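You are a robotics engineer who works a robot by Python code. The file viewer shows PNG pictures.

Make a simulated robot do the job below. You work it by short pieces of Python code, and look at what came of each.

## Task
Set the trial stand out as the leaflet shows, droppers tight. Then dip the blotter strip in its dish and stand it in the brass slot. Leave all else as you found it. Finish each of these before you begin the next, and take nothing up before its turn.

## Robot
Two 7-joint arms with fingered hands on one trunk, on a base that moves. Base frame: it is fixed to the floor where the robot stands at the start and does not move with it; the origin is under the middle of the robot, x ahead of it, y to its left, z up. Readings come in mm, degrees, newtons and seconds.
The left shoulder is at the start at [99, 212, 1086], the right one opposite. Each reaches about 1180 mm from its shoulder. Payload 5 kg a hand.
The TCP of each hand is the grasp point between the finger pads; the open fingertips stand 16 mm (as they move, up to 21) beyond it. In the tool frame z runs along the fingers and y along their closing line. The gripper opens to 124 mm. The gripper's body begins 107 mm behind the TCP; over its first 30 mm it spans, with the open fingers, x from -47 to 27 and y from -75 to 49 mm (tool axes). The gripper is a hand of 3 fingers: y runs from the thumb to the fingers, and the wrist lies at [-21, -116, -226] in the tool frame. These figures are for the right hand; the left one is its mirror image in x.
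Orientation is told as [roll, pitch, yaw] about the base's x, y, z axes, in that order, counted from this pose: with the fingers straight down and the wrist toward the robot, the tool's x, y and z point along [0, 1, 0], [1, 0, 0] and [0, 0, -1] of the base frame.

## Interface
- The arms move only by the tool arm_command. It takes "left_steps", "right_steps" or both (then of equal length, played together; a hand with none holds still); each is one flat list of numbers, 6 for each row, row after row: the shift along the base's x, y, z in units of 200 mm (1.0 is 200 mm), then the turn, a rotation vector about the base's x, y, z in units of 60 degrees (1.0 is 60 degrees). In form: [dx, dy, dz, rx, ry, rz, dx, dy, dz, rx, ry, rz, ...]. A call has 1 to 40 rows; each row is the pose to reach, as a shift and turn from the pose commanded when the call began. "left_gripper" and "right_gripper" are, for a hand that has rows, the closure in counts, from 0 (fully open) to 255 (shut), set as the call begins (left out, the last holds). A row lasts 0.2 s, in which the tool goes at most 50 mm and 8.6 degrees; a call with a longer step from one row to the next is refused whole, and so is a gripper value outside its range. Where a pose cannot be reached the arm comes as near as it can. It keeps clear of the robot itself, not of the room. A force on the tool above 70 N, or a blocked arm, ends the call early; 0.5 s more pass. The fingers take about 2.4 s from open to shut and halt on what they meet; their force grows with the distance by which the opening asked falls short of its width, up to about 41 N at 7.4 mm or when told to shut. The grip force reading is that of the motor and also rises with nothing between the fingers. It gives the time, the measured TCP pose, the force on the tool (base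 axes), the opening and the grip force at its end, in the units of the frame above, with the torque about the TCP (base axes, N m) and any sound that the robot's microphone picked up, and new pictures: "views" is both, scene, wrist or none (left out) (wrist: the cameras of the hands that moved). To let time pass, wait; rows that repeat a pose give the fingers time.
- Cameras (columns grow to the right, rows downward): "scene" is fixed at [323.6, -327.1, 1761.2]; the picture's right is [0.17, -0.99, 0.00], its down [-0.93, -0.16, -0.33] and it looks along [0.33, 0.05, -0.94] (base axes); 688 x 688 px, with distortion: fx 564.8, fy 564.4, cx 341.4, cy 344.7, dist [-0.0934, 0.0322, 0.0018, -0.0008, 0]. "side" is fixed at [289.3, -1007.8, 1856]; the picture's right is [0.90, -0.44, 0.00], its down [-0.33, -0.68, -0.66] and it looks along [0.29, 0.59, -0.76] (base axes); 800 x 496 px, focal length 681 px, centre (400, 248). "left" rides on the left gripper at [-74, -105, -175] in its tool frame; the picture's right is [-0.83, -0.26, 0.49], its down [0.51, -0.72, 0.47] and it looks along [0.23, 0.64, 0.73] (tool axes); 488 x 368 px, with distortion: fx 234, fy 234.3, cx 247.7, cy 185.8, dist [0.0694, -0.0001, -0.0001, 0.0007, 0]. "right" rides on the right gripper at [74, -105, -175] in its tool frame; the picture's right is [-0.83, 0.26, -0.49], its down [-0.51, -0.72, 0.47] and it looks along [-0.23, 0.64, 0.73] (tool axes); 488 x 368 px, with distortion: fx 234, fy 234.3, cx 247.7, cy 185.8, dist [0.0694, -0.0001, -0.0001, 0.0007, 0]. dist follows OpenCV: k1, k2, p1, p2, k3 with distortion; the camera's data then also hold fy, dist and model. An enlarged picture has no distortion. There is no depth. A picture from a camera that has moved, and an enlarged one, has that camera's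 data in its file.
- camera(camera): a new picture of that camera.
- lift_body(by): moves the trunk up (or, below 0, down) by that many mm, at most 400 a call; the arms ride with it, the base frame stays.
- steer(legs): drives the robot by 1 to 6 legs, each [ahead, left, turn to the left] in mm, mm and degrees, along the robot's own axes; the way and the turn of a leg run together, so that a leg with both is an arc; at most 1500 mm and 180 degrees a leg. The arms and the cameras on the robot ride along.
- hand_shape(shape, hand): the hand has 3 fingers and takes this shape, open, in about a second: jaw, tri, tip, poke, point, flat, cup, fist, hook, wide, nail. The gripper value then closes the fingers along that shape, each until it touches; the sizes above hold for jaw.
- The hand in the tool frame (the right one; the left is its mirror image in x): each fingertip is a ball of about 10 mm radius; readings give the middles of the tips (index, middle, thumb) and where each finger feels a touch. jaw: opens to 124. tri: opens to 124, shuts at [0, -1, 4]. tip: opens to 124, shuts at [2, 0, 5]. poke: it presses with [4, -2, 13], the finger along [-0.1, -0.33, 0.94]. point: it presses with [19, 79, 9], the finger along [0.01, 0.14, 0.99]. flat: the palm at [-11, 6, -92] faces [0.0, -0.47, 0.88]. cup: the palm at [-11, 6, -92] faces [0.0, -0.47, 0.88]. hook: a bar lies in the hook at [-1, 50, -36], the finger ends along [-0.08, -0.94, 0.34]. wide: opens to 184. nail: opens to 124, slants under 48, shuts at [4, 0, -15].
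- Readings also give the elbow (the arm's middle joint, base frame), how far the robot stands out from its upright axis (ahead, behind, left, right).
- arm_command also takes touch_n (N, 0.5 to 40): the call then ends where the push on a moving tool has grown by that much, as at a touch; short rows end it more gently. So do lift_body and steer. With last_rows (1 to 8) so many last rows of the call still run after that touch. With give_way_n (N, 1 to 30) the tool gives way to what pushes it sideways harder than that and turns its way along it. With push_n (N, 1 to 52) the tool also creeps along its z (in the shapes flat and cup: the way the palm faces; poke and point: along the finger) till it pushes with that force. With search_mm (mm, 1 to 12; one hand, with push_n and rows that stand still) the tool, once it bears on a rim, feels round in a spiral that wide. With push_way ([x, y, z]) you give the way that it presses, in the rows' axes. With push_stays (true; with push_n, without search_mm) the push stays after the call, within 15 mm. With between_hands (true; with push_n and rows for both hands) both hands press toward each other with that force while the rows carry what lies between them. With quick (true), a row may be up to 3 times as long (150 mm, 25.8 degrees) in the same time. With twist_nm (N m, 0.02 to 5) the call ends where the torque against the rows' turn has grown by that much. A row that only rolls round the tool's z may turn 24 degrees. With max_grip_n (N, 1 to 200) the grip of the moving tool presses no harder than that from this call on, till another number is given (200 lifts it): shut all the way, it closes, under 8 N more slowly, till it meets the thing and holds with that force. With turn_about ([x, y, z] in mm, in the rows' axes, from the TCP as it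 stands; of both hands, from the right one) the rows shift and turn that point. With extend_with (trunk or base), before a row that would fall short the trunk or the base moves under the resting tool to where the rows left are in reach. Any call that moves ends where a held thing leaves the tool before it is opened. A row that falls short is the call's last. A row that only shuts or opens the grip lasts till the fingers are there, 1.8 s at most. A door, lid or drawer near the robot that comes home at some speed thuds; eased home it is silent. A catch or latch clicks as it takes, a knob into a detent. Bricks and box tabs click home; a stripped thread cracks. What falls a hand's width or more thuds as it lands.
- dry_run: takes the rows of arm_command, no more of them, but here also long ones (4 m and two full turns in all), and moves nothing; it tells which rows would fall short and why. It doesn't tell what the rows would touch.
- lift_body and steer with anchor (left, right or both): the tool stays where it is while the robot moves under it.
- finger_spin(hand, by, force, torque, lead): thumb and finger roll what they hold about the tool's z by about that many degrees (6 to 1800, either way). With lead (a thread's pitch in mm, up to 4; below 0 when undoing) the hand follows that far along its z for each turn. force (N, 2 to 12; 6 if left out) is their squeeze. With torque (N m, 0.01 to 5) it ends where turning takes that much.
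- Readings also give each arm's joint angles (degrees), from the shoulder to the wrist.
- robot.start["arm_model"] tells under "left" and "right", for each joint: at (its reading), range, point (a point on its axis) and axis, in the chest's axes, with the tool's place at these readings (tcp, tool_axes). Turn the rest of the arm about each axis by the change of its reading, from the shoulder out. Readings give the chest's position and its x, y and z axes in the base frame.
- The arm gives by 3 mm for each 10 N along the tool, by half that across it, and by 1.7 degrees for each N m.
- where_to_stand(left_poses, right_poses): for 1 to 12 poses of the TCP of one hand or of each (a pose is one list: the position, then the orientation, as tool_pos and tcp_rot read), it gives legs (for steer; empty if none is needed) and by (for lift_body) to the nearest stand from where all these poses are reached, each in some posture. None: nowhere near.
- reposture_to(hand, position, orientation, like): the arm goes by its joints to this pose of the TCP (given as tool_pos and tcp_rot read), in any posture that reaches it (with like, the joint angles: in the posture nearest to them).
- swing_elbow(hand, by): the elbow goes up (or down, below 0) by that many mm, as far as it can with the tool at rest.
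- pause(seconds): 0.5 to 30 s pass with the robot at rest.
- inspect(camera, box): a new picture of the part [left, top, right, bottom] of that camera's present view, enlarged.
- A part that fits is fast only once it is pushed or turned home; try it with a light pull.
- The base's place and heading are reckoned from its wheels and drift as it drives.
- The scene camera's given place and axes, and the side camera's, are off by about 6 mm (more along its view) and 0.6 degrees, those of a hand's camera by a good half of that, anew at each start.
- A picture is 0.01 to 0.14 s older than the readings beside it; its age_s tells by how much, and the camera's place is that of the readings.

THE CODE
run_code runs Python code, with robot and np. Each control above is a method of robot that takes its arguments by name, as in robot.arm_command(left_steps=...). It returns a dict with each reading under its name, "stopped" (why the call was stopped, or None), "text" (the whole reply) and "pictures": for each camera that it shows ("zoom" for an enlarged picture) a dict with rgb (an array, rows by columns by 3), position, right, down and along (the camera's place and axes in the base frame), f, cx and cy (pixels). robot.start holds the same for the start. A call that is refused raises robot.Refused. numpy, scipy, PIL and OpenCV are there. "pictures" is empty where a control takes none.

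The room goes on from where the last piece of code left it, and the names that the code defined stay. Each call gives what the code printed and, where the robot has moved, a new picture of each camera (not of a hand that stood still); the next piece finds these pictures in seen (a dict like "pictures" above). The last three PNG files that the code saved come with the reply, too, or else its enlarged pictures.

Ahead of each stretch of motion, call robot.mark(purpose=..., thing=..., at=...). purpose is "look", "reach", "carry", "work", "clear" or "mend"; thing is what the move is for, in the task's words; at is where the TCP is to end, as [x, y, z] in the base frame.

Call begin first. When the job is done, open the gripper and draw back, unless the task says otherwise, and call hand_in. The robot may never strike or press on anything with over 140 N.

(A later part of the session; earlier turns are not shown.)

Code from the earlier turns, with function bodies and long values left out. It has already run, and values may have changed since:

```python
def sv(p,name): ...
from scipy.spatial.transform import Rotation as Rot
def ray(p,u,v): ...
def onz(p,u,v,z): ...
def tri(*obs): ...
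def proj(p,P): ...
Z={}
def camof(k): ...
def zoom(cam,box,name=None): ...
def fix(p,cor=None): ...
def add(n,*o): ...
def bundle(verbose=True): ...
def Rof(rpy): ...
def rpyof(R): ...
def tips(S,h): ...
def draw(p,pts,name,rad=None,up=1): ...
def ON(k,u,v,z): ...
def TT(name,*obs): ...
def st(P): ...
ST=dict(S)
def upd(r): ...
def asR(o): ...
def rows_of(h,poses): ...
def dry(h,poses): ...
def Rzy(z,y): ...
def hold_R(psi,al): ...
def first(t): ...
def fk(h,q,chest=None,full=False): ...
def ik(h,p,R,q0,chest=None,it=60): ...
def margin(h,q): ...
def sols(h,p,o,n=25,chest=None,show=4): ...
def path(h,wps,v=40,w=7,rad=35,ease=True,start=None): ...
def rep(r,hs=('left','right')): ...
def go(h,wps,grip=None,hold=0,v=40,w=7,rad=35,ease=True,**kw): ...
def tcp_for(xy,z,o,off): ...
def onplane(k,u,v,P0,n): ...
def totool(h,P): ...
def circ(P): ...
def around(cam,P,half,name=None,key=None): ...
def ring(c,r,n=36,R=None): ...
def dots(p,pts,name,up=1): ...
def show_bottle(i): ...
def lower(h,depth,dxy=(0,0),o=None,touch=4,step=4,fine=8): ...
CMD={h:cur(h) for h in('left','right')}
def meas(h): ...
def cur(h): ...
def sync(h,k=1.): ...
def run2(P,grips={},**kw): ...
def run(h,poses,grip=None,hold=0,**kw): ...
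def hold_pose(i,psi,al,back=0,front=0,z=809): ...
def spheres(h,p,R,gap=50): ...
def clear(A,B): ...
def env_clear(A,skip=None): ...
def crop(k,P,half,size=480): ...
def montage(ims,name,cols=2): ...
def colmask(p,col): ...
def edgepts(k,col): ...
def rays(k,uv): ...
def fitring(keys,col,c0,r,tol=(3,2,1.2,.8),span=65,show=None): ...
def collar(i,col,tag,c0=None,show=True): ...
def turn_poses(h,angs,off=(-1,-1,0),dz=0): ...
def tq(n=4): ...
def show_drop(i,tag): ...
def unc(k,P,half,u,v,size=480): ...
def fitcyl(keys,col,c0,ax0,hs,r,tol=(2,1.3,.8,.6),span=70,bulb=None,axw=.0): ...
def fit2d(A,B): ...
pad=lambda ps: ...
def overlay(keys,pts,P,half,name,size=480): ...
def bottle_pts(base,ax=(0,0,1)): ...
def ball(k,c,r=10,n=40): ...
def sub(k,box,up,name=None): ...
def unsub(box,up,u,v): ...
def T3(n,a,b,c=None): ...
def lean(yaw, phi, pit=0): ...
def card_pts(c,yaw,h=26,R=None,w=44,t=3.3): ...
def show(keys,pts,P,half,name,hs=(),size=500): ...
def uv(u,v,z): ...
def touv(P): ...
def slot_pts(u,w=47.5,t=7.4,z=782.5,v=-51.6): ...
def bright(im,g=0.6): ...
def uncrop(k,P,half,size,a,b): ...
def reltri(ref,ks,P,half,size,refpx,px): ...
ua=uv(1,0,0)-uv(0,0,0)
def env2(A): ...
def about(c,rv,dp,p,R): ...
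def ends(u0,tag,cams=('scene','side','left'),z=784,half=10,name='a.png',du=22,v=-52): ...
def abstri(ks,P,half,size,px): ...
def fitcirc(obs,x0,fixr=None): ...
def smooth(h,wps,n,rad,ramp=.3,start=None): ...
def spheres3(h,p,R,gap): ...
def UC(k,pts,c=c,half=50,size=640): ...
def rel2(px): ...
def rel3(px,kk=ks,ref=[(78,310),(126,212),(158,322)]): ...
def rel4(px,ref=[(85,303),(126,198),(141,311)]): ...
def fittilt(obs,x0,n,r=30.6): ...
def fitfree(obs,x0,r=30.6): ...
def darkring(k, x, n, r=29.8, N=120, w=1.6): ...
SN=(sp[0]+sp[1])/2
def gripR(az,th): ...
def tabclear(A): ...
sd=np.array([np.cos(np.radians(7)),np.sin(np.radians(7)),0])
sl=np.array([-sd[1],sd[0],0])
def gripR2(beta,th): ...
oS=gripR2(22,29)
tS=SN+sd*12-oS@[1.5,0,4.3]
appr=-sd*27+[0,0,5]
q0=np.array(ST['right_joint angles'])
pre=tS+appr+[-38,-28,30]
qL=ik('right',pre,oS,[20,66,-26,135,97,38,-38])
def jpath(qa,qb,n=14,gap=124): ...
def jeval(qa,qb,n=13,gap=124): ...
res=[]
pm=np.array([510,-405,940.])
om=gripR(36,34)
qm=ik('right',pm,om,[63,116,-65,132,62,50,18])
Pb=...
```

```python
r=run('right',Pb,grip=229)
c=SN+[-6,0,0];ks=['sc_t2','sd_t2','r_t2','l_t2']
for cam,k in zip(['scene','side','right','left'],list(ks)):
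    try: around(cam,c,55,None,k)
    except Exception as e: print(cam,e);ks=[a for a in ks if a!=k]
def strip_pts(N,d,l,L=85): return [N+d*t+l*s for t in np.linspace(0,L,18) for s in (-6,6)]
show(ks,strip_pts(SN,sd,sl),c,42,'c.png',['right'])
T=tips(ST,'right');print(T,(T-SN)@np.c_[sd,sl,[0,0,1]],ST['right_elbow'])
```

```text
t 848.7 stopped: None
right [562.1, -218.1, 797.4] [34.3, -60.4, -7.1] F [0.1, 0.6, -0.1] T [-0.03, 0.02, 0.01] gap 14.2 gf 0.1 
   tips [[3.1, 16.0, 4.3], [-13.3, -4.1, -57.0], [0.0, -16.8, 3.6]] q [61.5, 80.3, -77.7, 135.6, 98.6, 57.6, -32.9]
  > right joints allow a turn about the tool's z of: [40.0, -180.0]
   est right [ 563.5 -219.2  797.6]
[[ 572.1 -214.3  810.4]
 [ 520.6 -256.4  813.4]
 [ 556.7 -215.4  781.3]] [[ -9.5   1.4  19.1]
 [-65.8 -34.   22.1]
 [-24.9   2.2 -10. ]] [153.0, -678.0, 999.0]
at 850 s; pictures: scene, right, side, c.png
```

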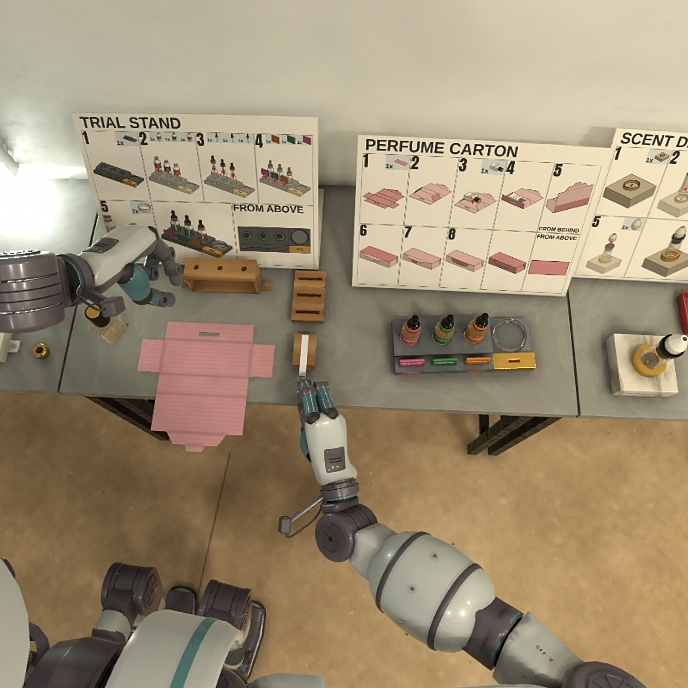

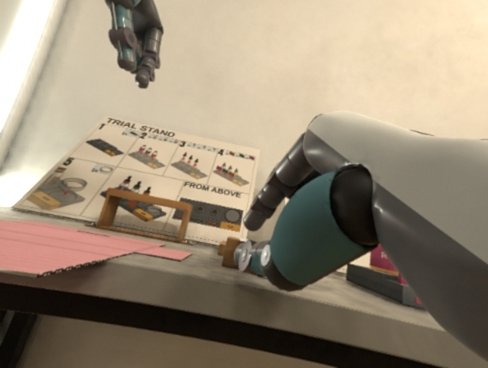

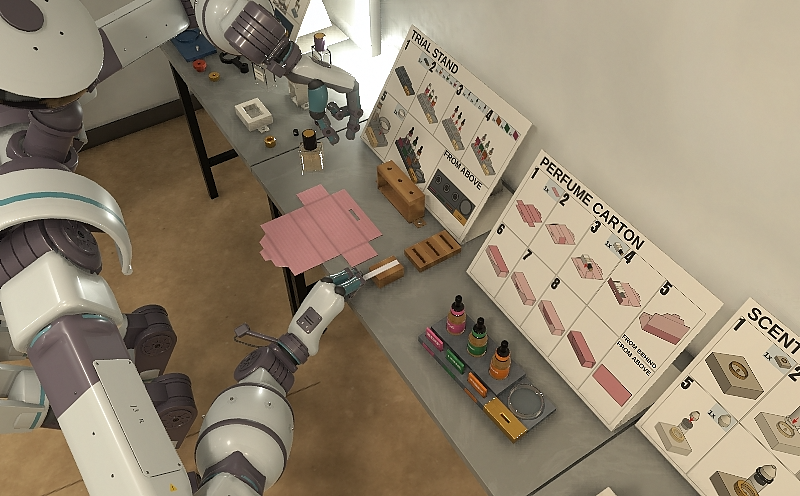

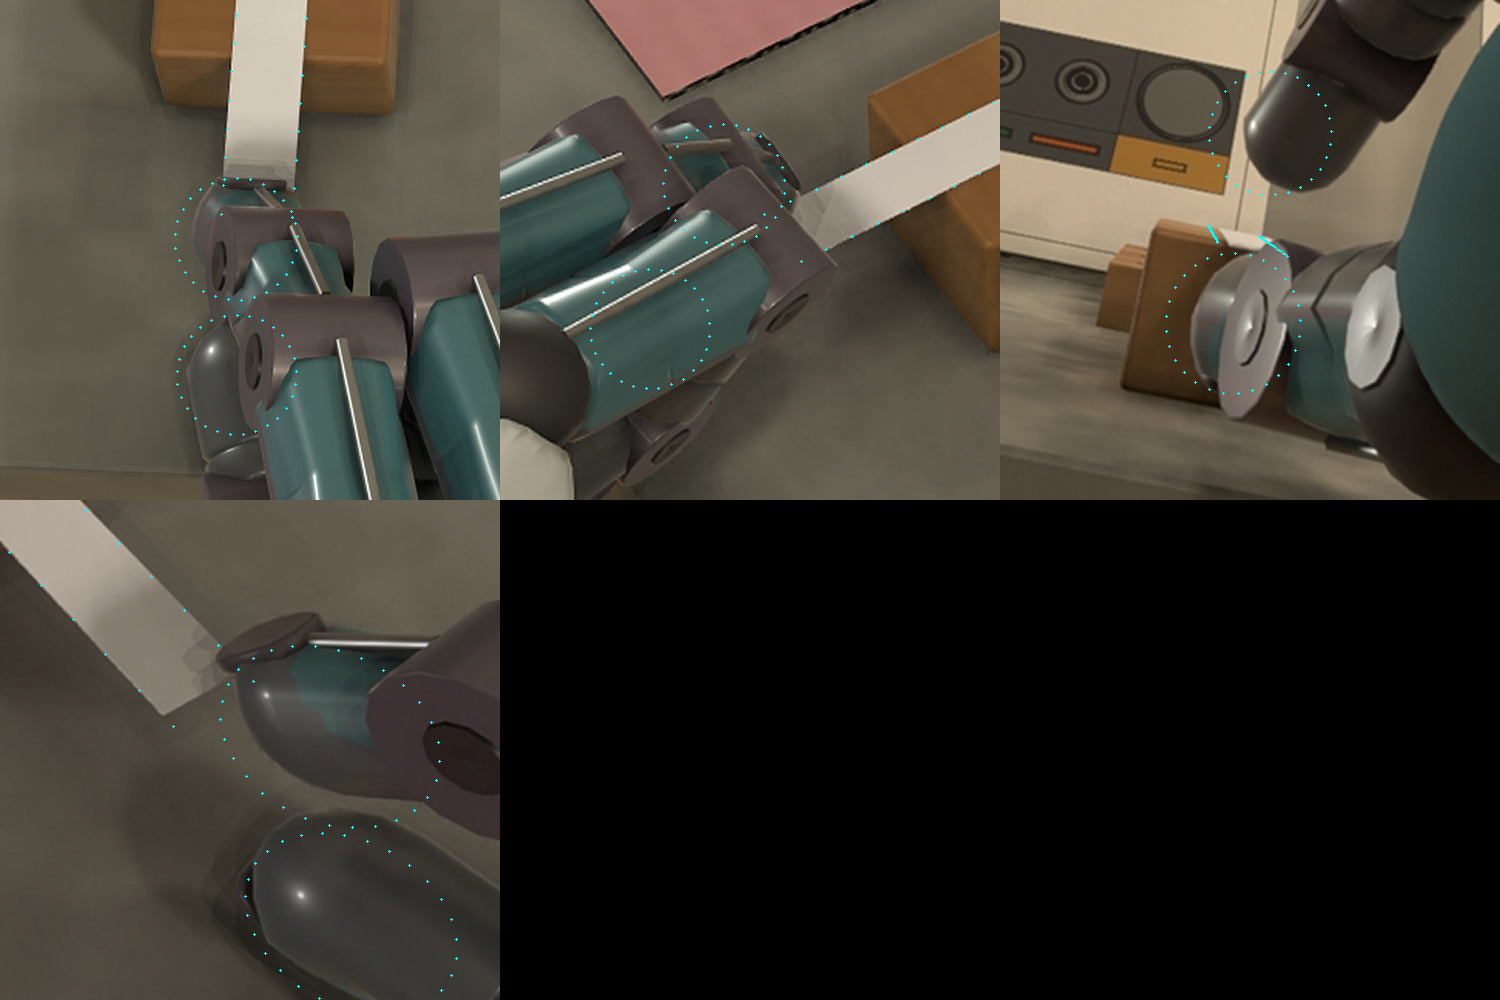

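```python
p,R=cur('right');tg=p+sd*30.3+sl*0.6+[0,0,-4.2]
P=path('right',[(p+sd*8+sl*0.6+[0,0,-4.2],None),(tg,None)],v=6,rad=4)
r=run('right',P,touch_n=4)
T=tips(ST,'right');print((T-SN)@np.c_[sd,sl,[0,0,1]])
c=SN+sd*14
if not r['stopped']:
    for cam,k in zip(['scene','side','right','left'],['sc_t3','sd_t3','r_t3','l_t3']): around(cam,c,55,None,k)
    show(['sc_t3','r_t3','l_t3'],strip_pts(SN,sd,sl),c,36,'c.png')
```

```text
t 856.0 stopped: None
right [592.5, -217.9, 793.9] [34.4, -60.4, -7.3] F [-0.3, 0.2, -0.5] T [0.0, 0.01, 0.02] gap 14.2 gf 0.1 
   tips [[3.1, 16.0, 4.3], [-13.3, -4.1, -57.0], [0.0, -16.8, 3.6]] q [63.0, 78.0, -75.9, 132.7, 100.7, 54.9, -32.6]
  > right joints allow a turn about the tool's z of: [60.0, -210.0]
   est right [ 593.2 -215.8  793.5]
[[ 20.7  -2.1  15.6]
 [-35.6 -37.5  18.6]
 [  5.3  -1.2 -13.5]]
at 857 s; pictures: scene, right, side, c.png
```

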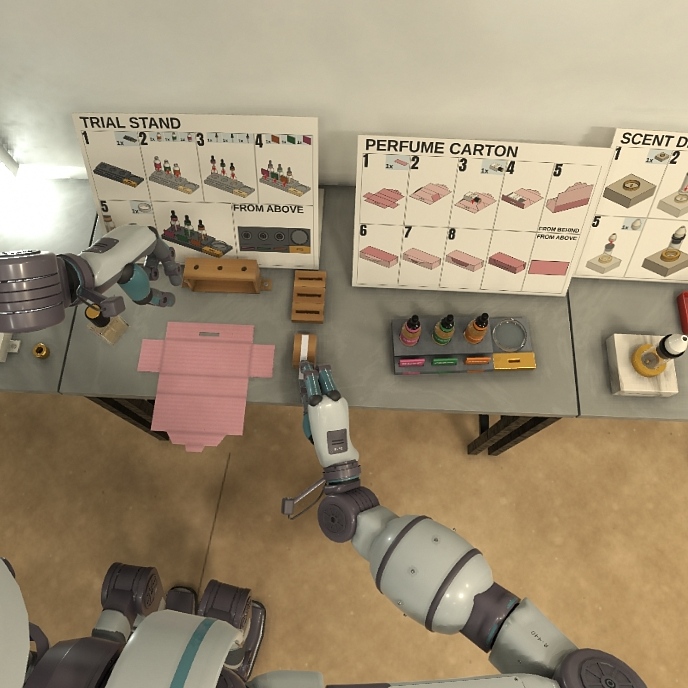

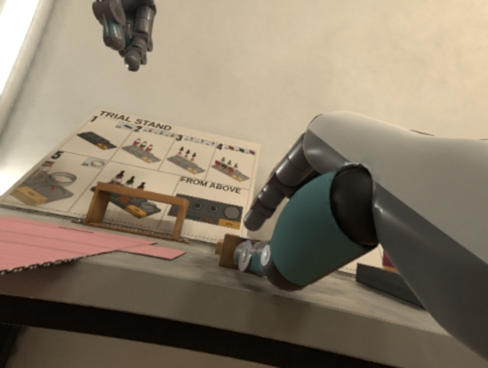

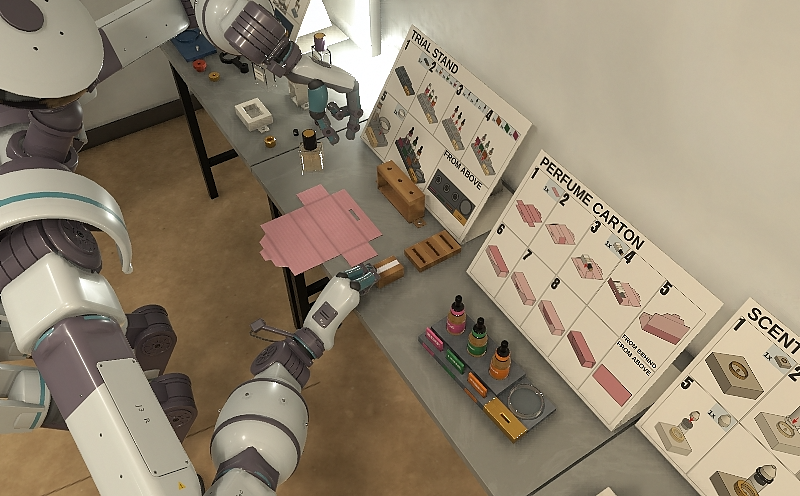

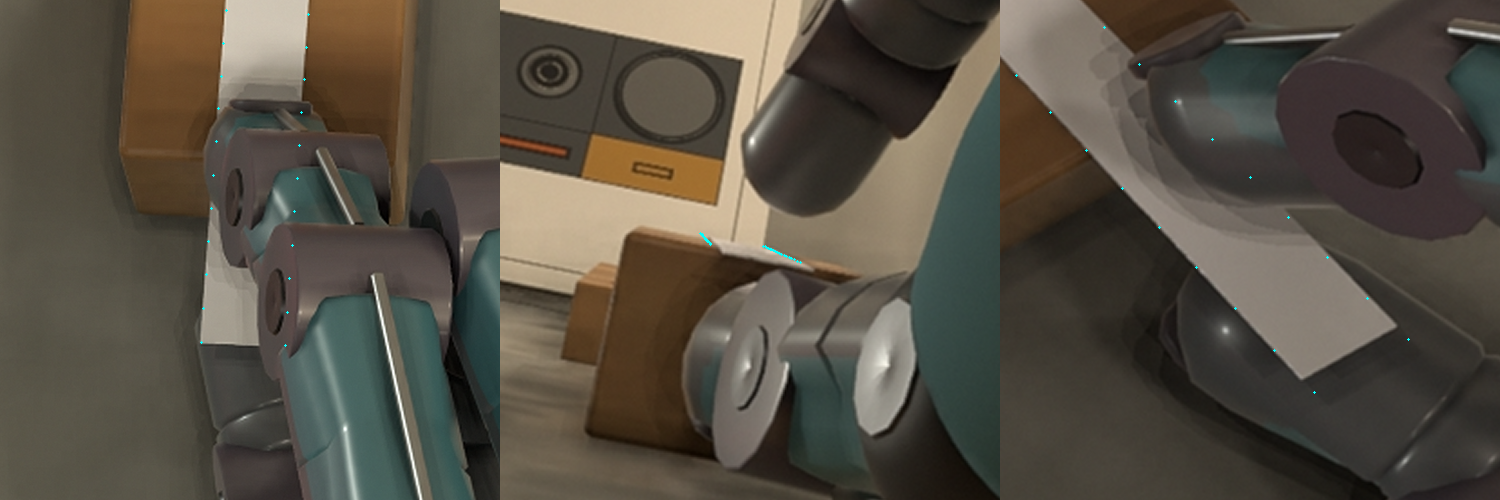

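```python
p,R=cur('right')
r=run('right',[(p+sl*2.2,R)])
r=run('right',[cur('right')],grip=255,hold=2,max_grip_n=6)
T=tips(ST,'right');print((T-SN)@np.c_[sd,sl,[0,0,1]])
c=SN+sd*35
for cam,k in zip(['scene','side','right','left'],['sc_t4','sd_t4','r_t4','l_t4']): around(cam,c,70,None,k)
show(['sc_t4','sd_t4','l_t4'],strip_pts(SN,sd,sl),c,56,'c.png')
show(['r_t4'],[],SN+sd*14,30,'a.png')
```

```text
t 861.9 stopped: None
right [593.4, -213.4, 793.5] [34.3, -60.4, -7.2] F [0.2, -0.2, 0.6] T [0.03, -0.02, -0.03] gap 14.2 gf 0.1 
   tips [[3.1, 16.0, 4.3], [-13.3, -4.1, -57.0], [0.0, -16.8, 3.6]] q [63.0, 77.6, -75.8, 132.8, 101.0, 54.9, -33.3]
  > right joints allow a turn about the tool's z of: [60.0, -210.0]
   est right [ 593.1 -213.6  793.5]
t 863.7 stopped: None
right [593.1, -213.5, 794.0] [34.4, -60.5, -7.3] F [-0.5, -0.6, 1.5] T [-0.01, -0.06, 0.02] gap 0.2 gf 5.8 
   tips [[3.8, 9.0, 6.0], [-12.5, -4.8, -62.9], [0.1, -9.4, 4.8]] q [63.0, 77.6, -75.8, 132.8, 101.0, 54.9, -33.2]
  > left_mean force: [0.09, 0.08, -0.12]
  > right_mean force: [0.02, -0.16, 0.48]
  > right joints allow a turn about the tool's z of: [60.0, -210.0]
   est right [ 593.1 -213.6  793.7]
[[ 19.7   4.3   9.2]
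 [-40.  -34.5  20.6]
 [ 10.9   2.7  -7.4]]
at 865 s; pictures: scene, right, side, c.png, a.png
```

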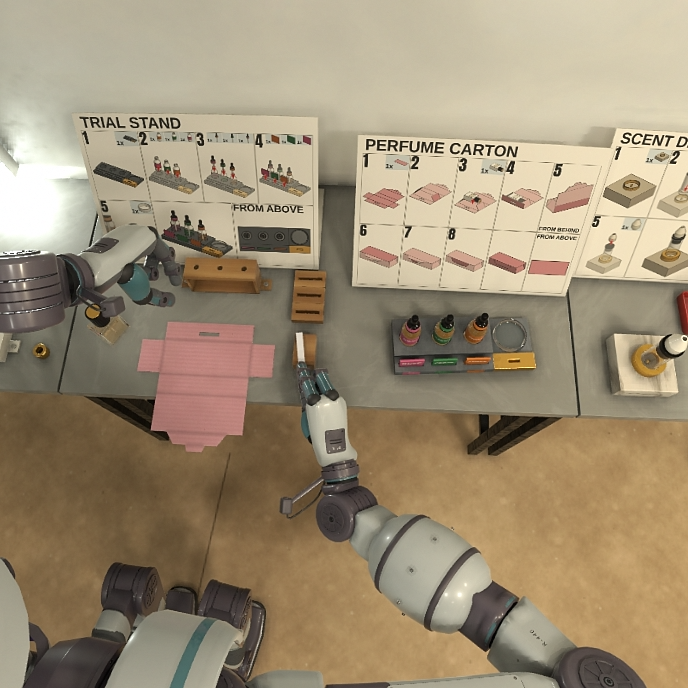

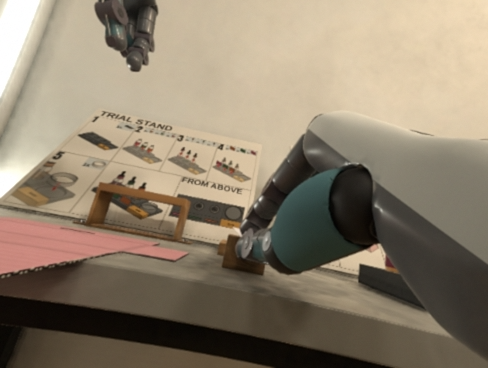

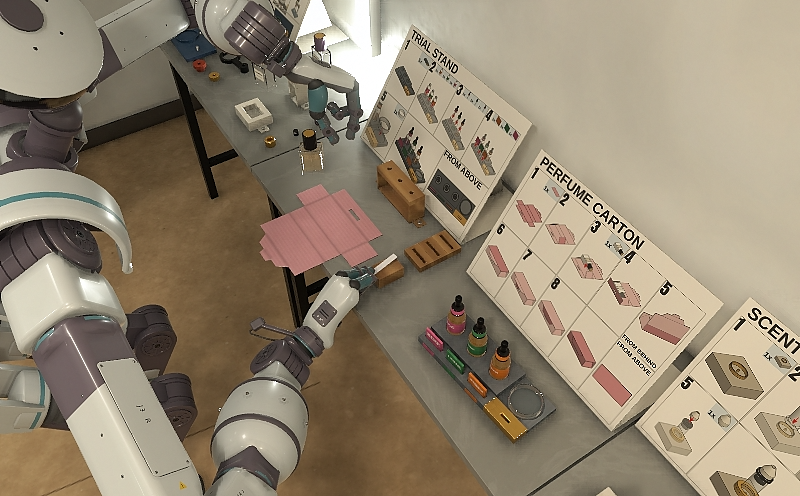

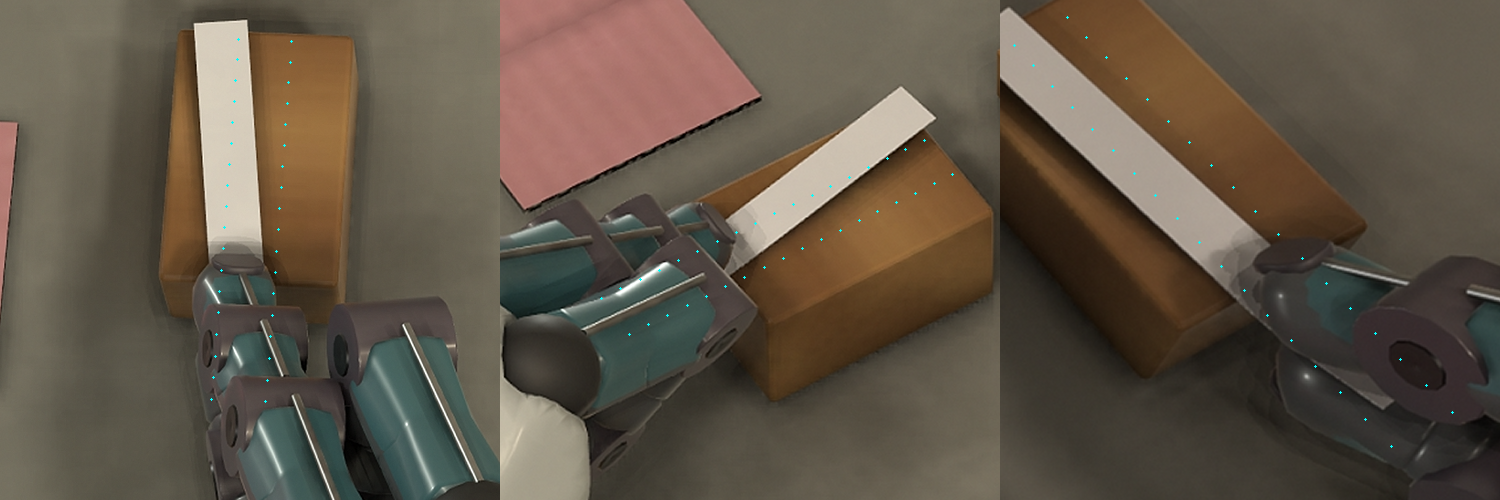

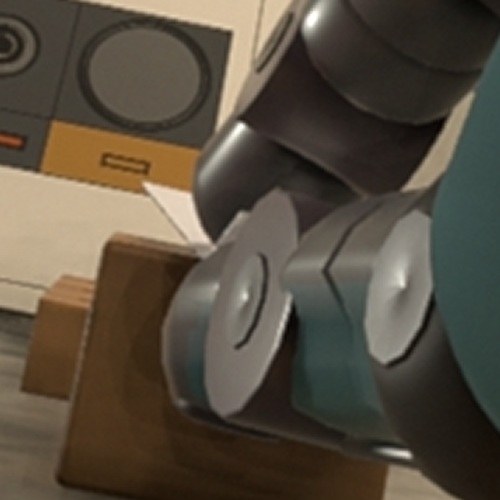

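```python
p,R=cur('right')
P=path('right',[(p+[0,0,25],None),(p+[-8,-12,70],None)],v=12,rad=15)
print(first(dry('right',P)['text']))
robot.mark(purpose='carry',thing='blotter strip',at=[735.,-581.,850.])
r=run('right',P)
c=cur('right')[0]+sd*35+[0,0,-18]
ks=['sc_t5','sd_t5','l_t5','r_t5']
for cam,k in zip(['scene','side','left','right'],ks): around(cam,c,70,None,k)
show(ks,[],c,56,'c.png')
```

```text
every row is in reach
t 871.2 stopped: None
right [584.4, -224.2, 863.2] [34.3, -60.3, -7.2] F [-0.2, 0.4, -0.1] T [-0.01, -0.01, 0.0] gap 0.2 gf 5.7 
   tips [[4.6, 7.7, 6.0], [-13.1, -2.2, -71.4], [0.0, -10.0, 5.8]] q [64.8, 84.3, -71.9, 140.0, 107.6, 52.8, -35.0]
  > right joints allow a turn about the tool's z of: [20.0, -190.0]
   est right [ 584.9 -225.1  863.5]
at 872 s; pictures: scene, right, side, c.png
```

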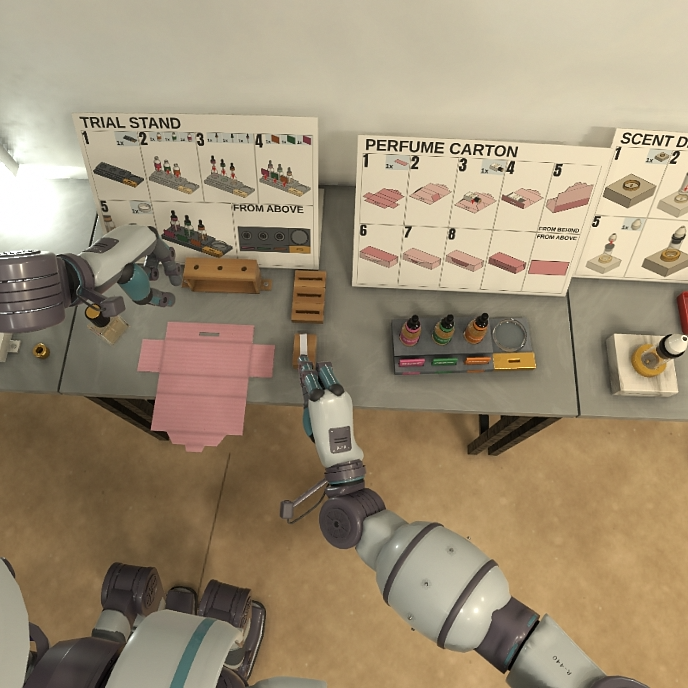

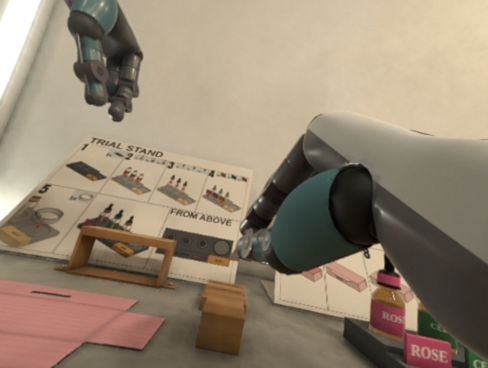

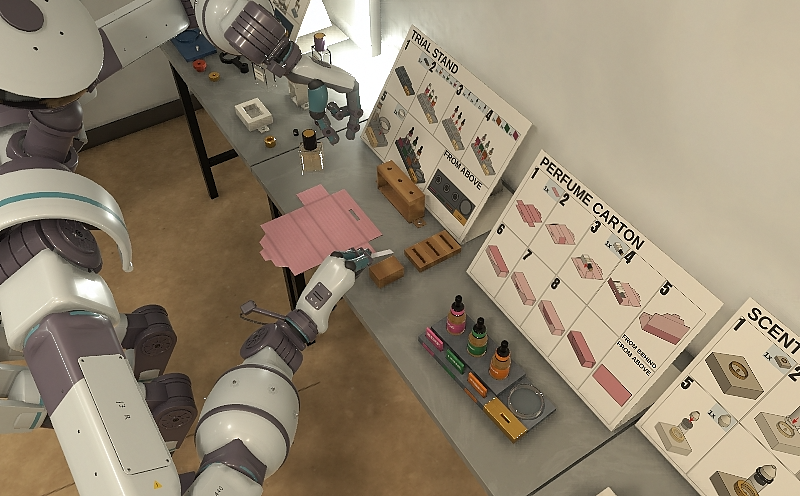

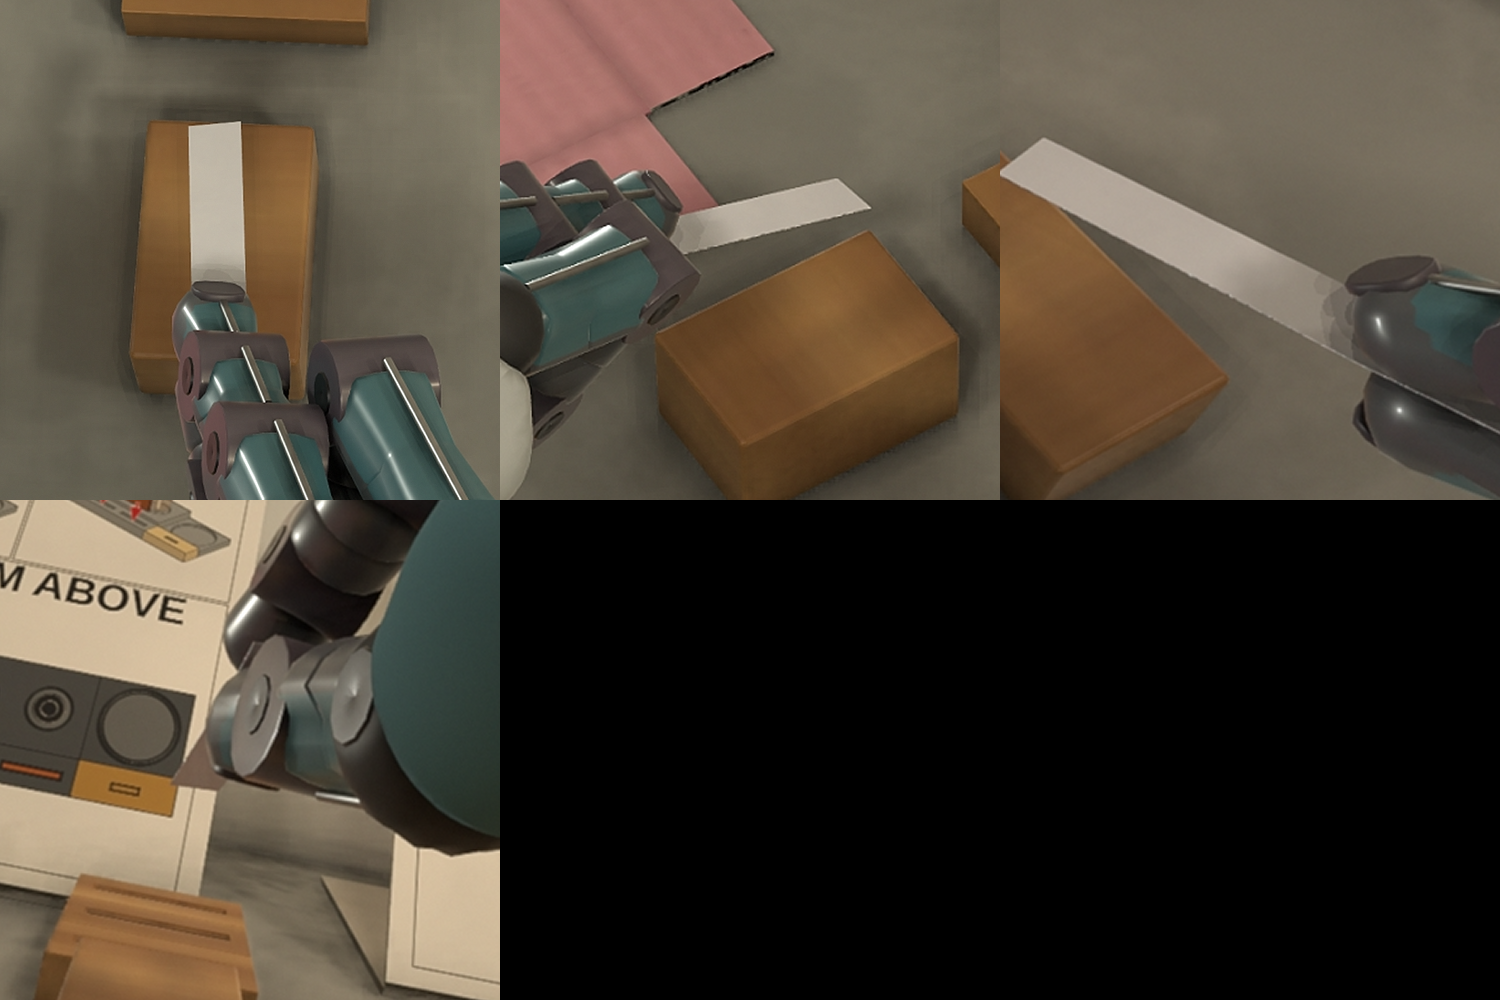

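```python
def T5(px,kk=ks):
    ob=[(fix(Z[k]),*uncrop(k,c,56,500,*a)) for k,a in zip(kk,px) if a is not None];X,e=tri(*ob);return X,e
FL,e1=T5([(188,126),(337,178)]);FR,e2=T5([(241,121),(371,208)]);print(FL,FR,e1,e2,np.linalg.norm(FL-FR))
def plane(k,a,b):
    q=fix(Z[k]);ds=[ray(q,*uncrop(k,c,56,500,*x)) for x in (a,b)];ds=[d[1] if isinstance(d,tuple) else d for d in ds];n=np.cross(*ds);return n/np.linalg.norm(n)
def ldir(ps):
    d=np.linalg.svd(np.array(ps))[2][-1];return d*np.sign(d[0])
dL=ldir([plane('sc_t5',(188,126),(191,280)),plane('sd_t5',(337,178),(180,214)),plane('l_t5',(0,174),(330,350))])
dR=ldir([plane('sc_t5',(241,121),(245,275)),plane('sd_t5',(371,208),(190,253)),plane('l_t5',(44,138),(345,277))])
print(dL.round(3),dR.round(3))
d=(dL+dR);d/=np.linalg.norm(d);w=FL-FR;w-=d*(w@d);w/=np.linalg.norm(w);n=np.cross(d,w)
p,R=cur('right');tipT=R.T@((FL+FR)/2-p);dT=R.T@d;wT=R.T@w;nT=R.T@n
np.set_printoptions(precision=2);print('tip',tipT,'dir',dT,'w',wT,'n',nT,'len',np.linalg.norm(tipT-[2,0,5]))
# hand pose that hangs the strip straight down, its face to the front
Wd=np.c_[[0,0,-1.],-ua,np.cross([0,0,-1.],-ua)];oV=Wd@np.c_[dT,wT,nT].T;print(Wd[:,2],rpyof(oV))
tV=np.array([734.7,-581.3,805])-oV@tipT;print(tV,touv(tV))
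s_=sols('right',tV,oV,n=60,show=0)
for q in sorted(s_,key=lambda q:(q[5]>0,fk('right',q,None,True)[2][3][2]))[::2]: print(np.round(q),fk('right',q,None,True)[2][3].round())
```

```text
[ 650.9 -199.7  832.5] [ 654.  -211.5  832.8] [0. 0.] [0.1 0.1] 12.17860903524573
[ 0.9  0.2 -0.4] [ 0.9  0.2 -0.4]
tip [-17.23   5.02  74.7 ] dir [-0.26  0.06  0.96] w [ 0.94 -0.21  0.27] n [ 0.21  0.98 -0.  ] len 72.4752638511726
[0.98 0.2  0.  ] [15.24  3.4  -0.15]
[ 734.22 -584.3   881.76] [133.61  -1.02 881.76]
[  76.   27.   32.   90.   32. -115.  -16.] [ 394. -442.  799.]
[  67.   43.   17.   90.   55. -101.   -1.] [ 305. -547.  824.]
[ 66.  47.  14.  90.  59. -98.   1.] [ 289. -566.  837.]
[ 63.  55.   7.  90.  67. -90.   6.] [ 254. -607.  875.]
[ 114.   -1.   77.   90.  -41. -110.  -70.] [ 568. -235. 1009.]
[ 88.  81. -47.  90.  94. -61.  11.] [ 190. -681. 1058.]
[-63.  97. 100.  90.  99. -56.  10.] [ 188. -683. 1090.]
[-62.  97.  99.  90.  99. -56.  10.] [ 188. -683. 1091.]
[122.  83. -86.  90.  99. -55.  10.] [ 188. -683. 1095.]
[ 126.   -3.   90.   90.  -55. -100.  -79.] [ 577. -224. 1102.]
[ 163.   81. -133.   90.  106.  -49.    8.] [ 190. -681. 1139.]
[ -6. 101.  34.  90. 110. -47.   7.] [ 192. -678. 1160.]
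[  4. 105.  19.  90. 117. -42.   4.] [ 199. -670. 1197.]
[  9. 113.   6.  90. 130. -35.  -4.] [ 215. -651. 1251.]
[  8. 126.  -8.  90. 162. -27. -26.] [ 255. -603. 1326.]
[  73.   32.   27.   90. -140.  111.  170.] [ 364. -477.  800.]
[  72.   33.   26.   90. -138.  110.  171.] [ 356. -486.  801.]
[  62.   62.    1.   90. -106.   83. -172.] [ 232. -633.  911.]
[  76.   79.  -32.   90.  -89.   64. -169.] [ 193. -677. 1032.]
[ -64.   97.  101.   90.  -81.   56. -170.] [ 188. -683. 1089.]
[ 166.   81. -135.   90.  -74.   49. -172.] [ 190. -680. 1142.]
[ -14.   99.   44.   90.  -73.   49. -172.] [ 190. -680. 1142.]
[  9. 116.   1.  90. -42.  32. 171.] [ 224. -639. 1274.]
[  1. 145. -24.  90.  41.  31. 110.] [ 342. -500. 1393.]
[ -0. 147. -26.  90.  46.  33. 107.] [ 354. -485. 1396.]
at 872 s; pictures: none, as the robot has not moved
```

```python
def hstrip(P_,R_): return np.vstack([spheres('right',P_,R_,1)]+[np.r_[P_+R_@(tipT-dT*t),7][None] for t in (0,15,30,45,60)])
def boardclear(A):
    # carton leaflet leans back 30 deg from its bottom line
    a=np.array([789,-270,761.5]);b=np.array([840,-685,761.5]);t=(b-a)/np.linalg.norm(b-a);h=np.array([-t[1],t[0],0]);h*=np.sign(h[0]);nn=-h*np.cos(np.radians(30))+np.array([0,0,.5])
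    return ((A[:,:3]-a)@nn-A[:,3]).min()
def jeval2(qa,qb,n=15,verbose=False):
    t_=b_=o_=1e9;zs=[];L=0;last=None;dev=0;Pa_=fk('right',qa)[0];Pb_=fk('right',qb)[0];u=(Pb_-Pa_)/np.linalg.norm(Pb_-Pa_)
    for t in np.linspace(0,1,n):
        P_,R_=fk('right',qa+(qb-qa)*t);A=hstrip(P_,R_);t_=min(t_,tabclear(A));b_=min(b_,env2(A)[0].min());o_=min(o_,boardclear(A));zs.append(P_[2])
        dev=max(dev,np.linalg.norm(np.cross(P_-Pa_,u)))
        if last is not None: L+=np.linalg.norm(P_-last)
        last=P_
        if verbose: print(P_.round(),(P_+R_@tipT).round(),round(tabclear(A)),env2(A)[0].min())
    return round(t_),round(b_),round(o_),round(min(zs[0],zs[-1])-min(zs)),round(L),round(dev)
q0=np.array(ST['right_joint angles']);res=[]
for pos in ([730,-590,930],[700,-600,960],[650,-610,940],[620,-600,980],[600,-620,930],[680,-600,1020],[560,-560,980]):
    for seed in ([88,81,-47,90,94,-61,11],[63,62,0,90,70,-83,8],[65,95,-45,100,110,-45,0]):
        q=ik('right',np.array(pos,float),oV,seed)
        if q is None or margin('right',q)<6: continue
        res.append((jeval2(q0,q),pos,q.round().tolist()))
for a in sorted(res,key=lambda a:-min(a[0][:2])): print(a)
```

```text
((65, 37, 42, 0, 555, 137), [680, -600, 1020], [69.0, 68.0, 4.0, 93.0, 81.0, -94.0, 12.0])
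((57, 35, 7, 0, 538, 137), [730, -590, 930], [67.0, 62.0, 0.0, 90.0, 75.0, -87.0, 9.0])
((63, 31, 26, 0, 542, 135), [700, -600, 960], [64.0, 66.0, 5.0, 92.0, 78.0, -89.0, 10.0])
((31, 12, 107, 10, 402, 73), [560, -560, 980], [86.0, 108.0, -48.0, 113.0, 111.0, -54.0, 12.0])
((18, 12, 107, 21, 407, 81), [560, -560, 980], [71.0, 114.0, -40.0, 113.0, 119.0, -46.0, 7.0])
((65, 8, 110, 0, 517, 100), [560, -560, 980], [33.0, 65.0, 39.0, 113.0, 84.0, -95.0, 17.0])
((44, 5, 46, 5, 510, 115), [680, -600, 1020], [76.0, 83.0, -18.0, 93.0, 95.0, -78.0, 12.0])
((65, 2, 67, 0, 531, 120), [620, -600, 980], [43.0, 69.0, 26.0, 102.0, 84.0, -90.0, 12.0])
((37, -3, 47, 9, 506, 113), [680, -600, 1020], [95.0, 86.0, -41.0, 93.0, 98.0, -74.0, 12.0])
((58, -7, 46, 0, 532, 125), [650, -610, 940], [46.0, 68.0, 19.0, 98.0, 82.0, -86.0, 9.0])
((11, -7, 76, 28, 461, 97), [620, -600, 980], [71.0, 102.0, -32.0, 102.0, 112.0, -56.0, 7.0])
((-7, -6, 75, 41, 465, 96), [600, -620, 930], [82.0, 103.0, -49.0, 102.0, 112.0, -52.0, 3.0])
((62, -7, 63, 0, 548, 121), [600, -620, 930], [32.0, 66.0, 33.0, 102.0, 83.0, -88.0, 8.0])
((-7, 2, 76, 51, 467, 99), [600, -620, 930], [69.0, 106.0, -41.0, 102.0, 117.0, -48.0, 1.0])
((3, -10, 57, 33, 468, 99), [650, -610, 940], [86.0, 94.0, -46.0, 98.0, 104.0, -59.0, 8.0])
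((21, -10, 74, 19, 462, 96), [620, -600, 980], [87.0, 99.0, -44.0, 102.0, 107.0, -61.0, 9.0])
((-2, -11, 58, 38, 466, 99), [650, -610, 940], [71.0, 96.0, -33.0, 98.0, 106.0, -57.0, 7.0])
((16, -14, 35, 24, 485, 108), [700, -600, 960], [92.0, 85.0, -44.0, 92.0, 97.0, -67.0, 10.0])
((21, -14, 34, 20, 488, 109), [700, -600, 960], [76.0, 83.0, -25.0, 92.0, 95.0, -70.0, 11.0])
((5, -15, 17, 32, 479, 107), [730, -590, 930], [92.0, 81.0, -45.0, 90.0, 94.0, -66.0, 11.0])
((15, -16, 16, 23, 485, 110), [730, -590, 930], [78.0, 78.0, -26.0, 90.0, 90.0, -71.0, 11.0])
at 872 s; pictures: none, as the robot has not moved
```

```python
p,R=cur('right')
Rm=Rot.from_rotvec(Rot.from_matrix(oV@R.T).as_rotvec()*0.12).as_matrix()@R
P=path('right',[([535,-330,905],None),([505,-500,935],Rm)],v=36,w=6,rad=[60,5])
print([ (round(tabclear(hstrip(*q))),env2(hstrip(*q))[0].min()) for q in P])
d=first(dry('right',P)['text']);print(d)
if 'every' in d:
    r=run('right',P)
    q0=np.array(ST['right_joint angles']);res=[]
    for pos in ([700,-600,930],[650,-620,930],[620,-620,950],[600,-620,920],[680,-610,960],[720,-600,940]):
        for seed in ([88,81,-47,90,94,-61,11],[63,62,0,90,70,-83,8],[65,95,-45,100,110,-45,0]):
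            q=ik('right',np.array(pos,float),oV,seed)
            if q is None or margin('right',q)<6: continue
            res.append((jeval2(q0,q),pos,q.round().tolist()))
    for a in sorted(res,key=lambda a:-min(a[0][:2])): print(a)
```

```text
[(69, np.float64(161.1)), (77, np.float64(144.2)), (88, np.float64(126.8)), (98, np.float64(110.8)), (106, np.float64(98.8)), (111, np.float64(92.8)), (115, np.float64(94.1)), (119, np.float64(104.4)), (123, np.float64(120.0)), (125, np.float64(125.8)), (127, np.float64(129.7))]
every row is in reach
t 879.5 stopped: None
right [503.8, -500.9, 934.7] [30.0, -53.1, -3.9] F [-0.3, 0.0, -0.2] T [0.01, -0.02, -0.04] gap 0.2 gf 6.0 
   tips [[4.6, 7.7, 6.0], [-13.1, -2.2, -71.4], [0.4, -10.3, 4.2]] q [63.8, 121.8, -76.8, 128.3, 77.8, 55.2, 24.0]
  > right joints allow a turn about the tool's z of: [60.0, -220.0]
   est right [ 504.64 -500.27  934.91]
((51, 74, 163, 48, 259, 65), [620, -620, 950], [70.0, 103.0, -36.0, 100.0, 113.0, -53.0, 3.0])
((49, 73, 162, 51, 260, 67), [620, -620, 950], [85.0, 99.0, -46.0, 100.0, 109.0, -57.0, 5.0])
((48, 53, 125, 53, 299, 75), [680, -610, 960], [90.0, 89.0, -44.0, 94.0, 100.0, -66.0, 9.0])
((41, 61, 139, 53, 265, 54), [650, -620, 930], [71.0, 96.0, -34.0, 97.0, 107.0, -56.0, 5.0])
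((54, 38, 117, 48, 298, 71), [680, -610, 960], [74.0, 88.0, -27.0, 94.0, 99.0, -66.0, 9.0])
((37, 66, 142, 56, 267, 57), [650, -620, 930], [85.0, 95.0, -46.0, 97.0, 105.0, -58.0, 6.0])
((37, 84, 175, 45, 235, 46), [600, -620, 920], [69.0, 106.0, -41.0, 103.0, 117.0, -47.0, 0.0])
((37, 45, 97, 64, 316, 69), [720, -600, 940], [92.0, 83.0, -44.0, 90.0, 96.0, -67.0, 10.0])
((35, 82, 172, 46, 235, 48), [600, -620, 920], [82.0, 103.0, -49.0, 103.0, 112.0, -51.0, 3.0])
((34, 49, 108, 61, 294, 62), [700, -600, 930], [89.0, 86.0, -45.0, 93.0, 98.0, -64.0, 10.0])
((41, 30, 100, 55, 290, 57), [700, -600, 930], [75.0, 85.0, -28.0, 93.0, 96.0, -66.0, 10.0])
((47, 22, 86, 56, 312, 62), [720, -600, 940], [77.0, 80.0, -26.0, 90.0, 92.0, -71.0, 10.0])
((67, 3, 71, 42, 405, 124), [680, -610, 960], [59.0, 68.0, 9.0, 94.0, 80.0, -89.0, 9.0])
((59, 0, 58, 44, 393, 106), [700, -600, 930], [60.0, 65.0, 6.0, 93.0, 77.0, -87.0, 9.0])
((56, -3, 72, 35, 476, 205), [600, -620, 920], [32.0, 66.0, 34.0, 103.0, 82.0, -87.0, 8.0])
((63, -5, 54, 46, 391, 93), [720, -600, 940], [67.0, 64.0, 2.0, 90.0, 76.0, -88.0, 8.0])
((60, -7, 69, 42, 426, 155), [650, -620, 930], [45.0, 68.0, 19.0, 97.0, 82.0, -86.0, 8.0])
((64, -7, 76, 43, 453, 185), [620, -620, 950], [39.0, 69.0, 28.0, 100.0, 83.0, -88.0, 9.0])
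at 880 s; pictures: scene, right, side
```

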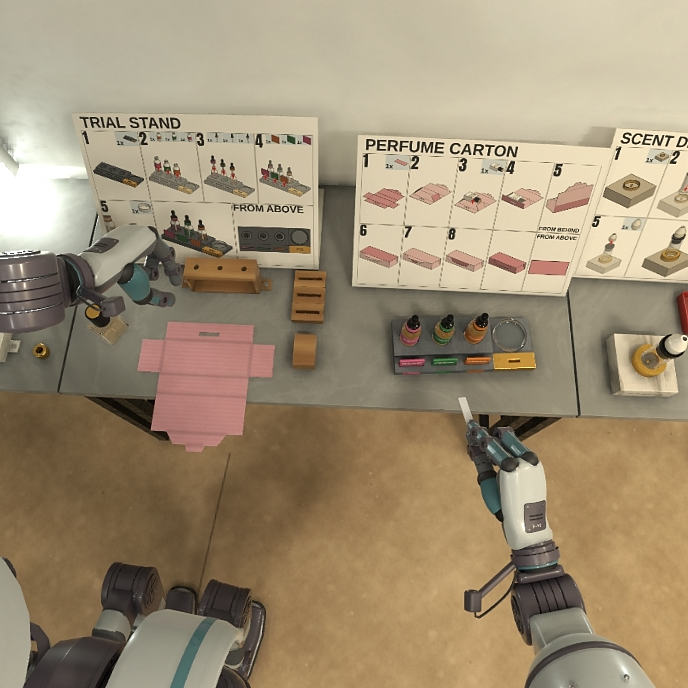

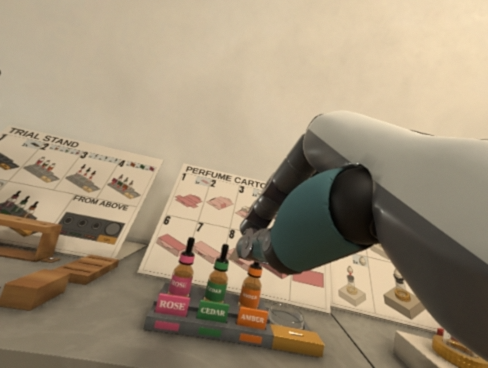

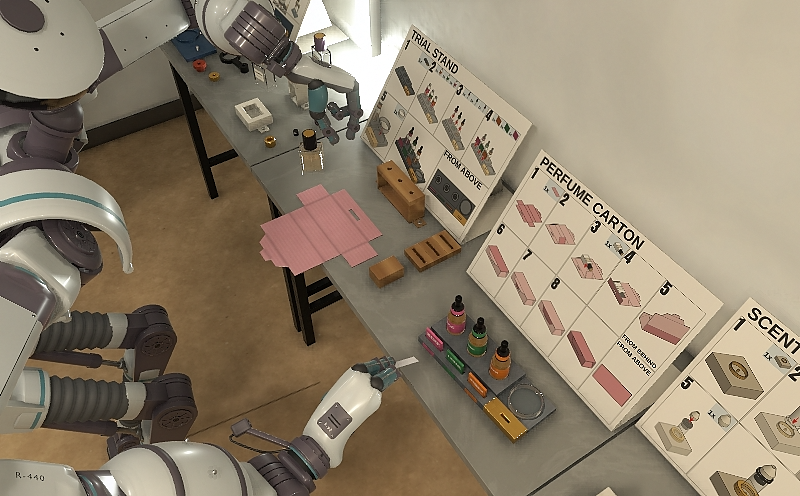

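```python
import inspect as _ins
print(tipT,dT,wT,nT,rpyof(oV))
print(CMD['right'])
print(ST.keys())
```

```text
[-17.23   5.02  74.7 ] [-0.26  0.06  0.96] [ 0.94 -0.21  0.27] [ 0.21  0.98 -0.  ] [15.24  3.4  -0.15]
(array([ 504.64, -500.27,  934.91]), array([[-0.34,  0.6 ,  0.72],
       [ 0.89, -0.04,  0.45],
       [ 0.3 ,  0.8 , -0.52]]))
dict_keys(['stopped', 'text', 'clock', 'left_tool_pos', 'left_tcp_rot', 'left_wrist_force', 'left_torque', 'left_finger_gap', 'left_finger_force', 'left_shape', 'left_fingertips', 'left_joint angles', 'left_elbow', 'right_tool_pos', 'right_tcp_rot', 'right_wrist_force', 'right_torque', 'right_finger_gap', 'right_finger_force', 'right_shape', 'right_fingertips', 'right_joint angles', 'right_elbow', 'trunk travel left (down, up)', 'robot x, y, heading', 'stands out', 'chest position', 'chest axes', 'pictures', 'arm_model', "left joints allow a turn about the tool's z of", 'left_mean force', 'left_touch', 'right_mean force', 'stopped in row 10 (left hand)', 'stopped in row 9 (left hand)', "right joints allow a turn about the tool's z of", 'right_touch', 'fingers rolled', 'strokes', 'stopped in row 11 (left hand)', 'stopped in row 12 (left hand)', 'stopped in row 5 (left hand)', 'stopped in row 6 (left hand)', 'stopped in row 14 (left hand)', 'stopped in row 8 (left hand)', 'stopped in row 18 (left hand)', 'stopped in row 4 (left hand)', 'stopped in row 9 (right hand)', 'stopped in row 5 (right hand)', 'stopped in row 6 (right hand)', 'stopped in row 12 (right hand)'])
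at 880 s; pictures: none, as the robot has not moved
```

```python
robot.mark(purpose='carry',thing='blotter strip',at=[734.2,-584.3,882])
try:
    r=upd(robot.reposture_to(hand='right', position=[620,-620,950], orientation=[float(x) for x in rpyof(oV)], like=[70,103,-36,100,113,-53,3]))
    rep(r)
except robot.Refused as e:
    print('refused',e)
```

```text
refused it found no way there; nothing moved
at 880 s; pictures: scene, side
```

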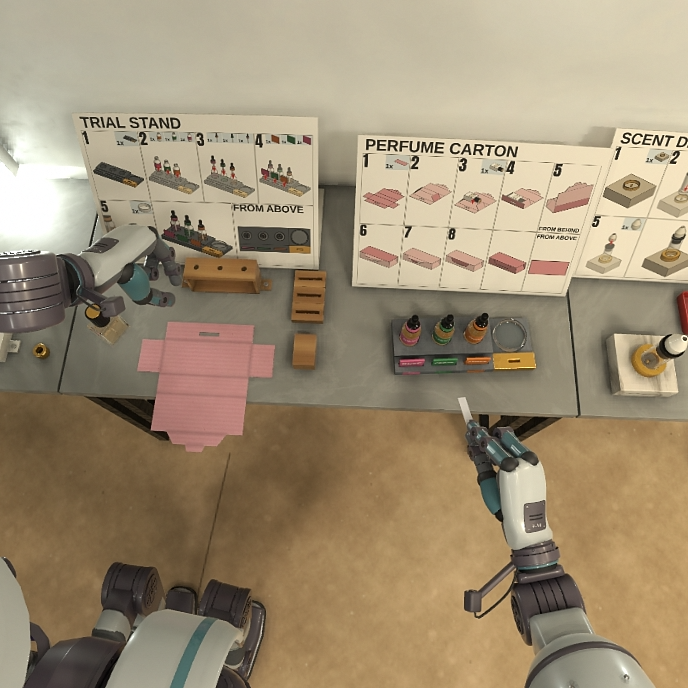

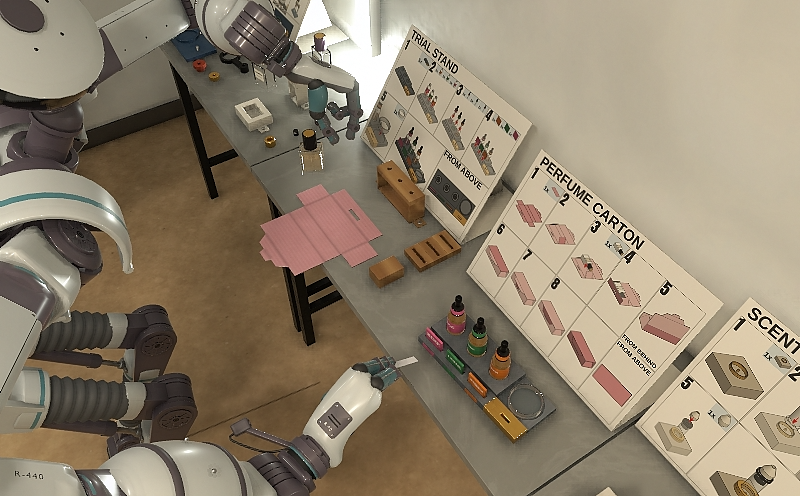

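```python
q0=np.array(ST['right_joint angles'],float);print(q0, ST['right_elbow'], ST['chest position'],ST['trunk travel left (down, up)'])
print([ (j['range']) for j in robot.start['arm_model']['right']['joints']] if 'joints' in robot.start['arm_model']['right'] else robot.start['arm_model']['right'])
```

```text
[ 63.8 121.8 -76.8 128.3  77.8  55.2  24. ] [0.7, -636.2, 1297.7] [81.2, -0.4, 1107.8] [-286.0, 277.0]
{'at': [45.92, 146.68, -47.99, 116.95, 2.13, 21.04, 122.03], 'range': [[-66.0, 170.0], [-23.0, 147.0], [-147.0, 147.0], [2.0, 144.0], [-164.0, 164.0], [-115.0, 115.0], [-172.0, 172.0]], 'point': [[20.0, -128.0, 0.0], [20.0, -211.7, 0.0], [-66.2, -290.6, 83.4], [-239.9, -496.9, 285.1], [-112.7, -567.6, 294.5], [172.1, -659.0, 268.1], [224.7, -659.0, 252.2]], 'axis': [[0.0, -1.0, 0.0], [-0.6957, 0.0, -0.7184], [-0.6002, -0.5494, 0.5813], [0.2528, 0.5592, 0.7895], [0.9485, -0.3044, -0.088], [0.2455, 0.5302, 0.8115], [0.9572, 0.0, -0.2896]], 'slides': [False, False, False, False, False, False, False], 'tcp': [398.6, -637.6, 154.4], 'tool_axes': [[0.0, 1.0, 0.0001], [0.8073, -0.0001, 0.5901], [0.5901, 0.0001, -0.8073]]}
at 880 s; pictures: none, as the robot has not moved
```

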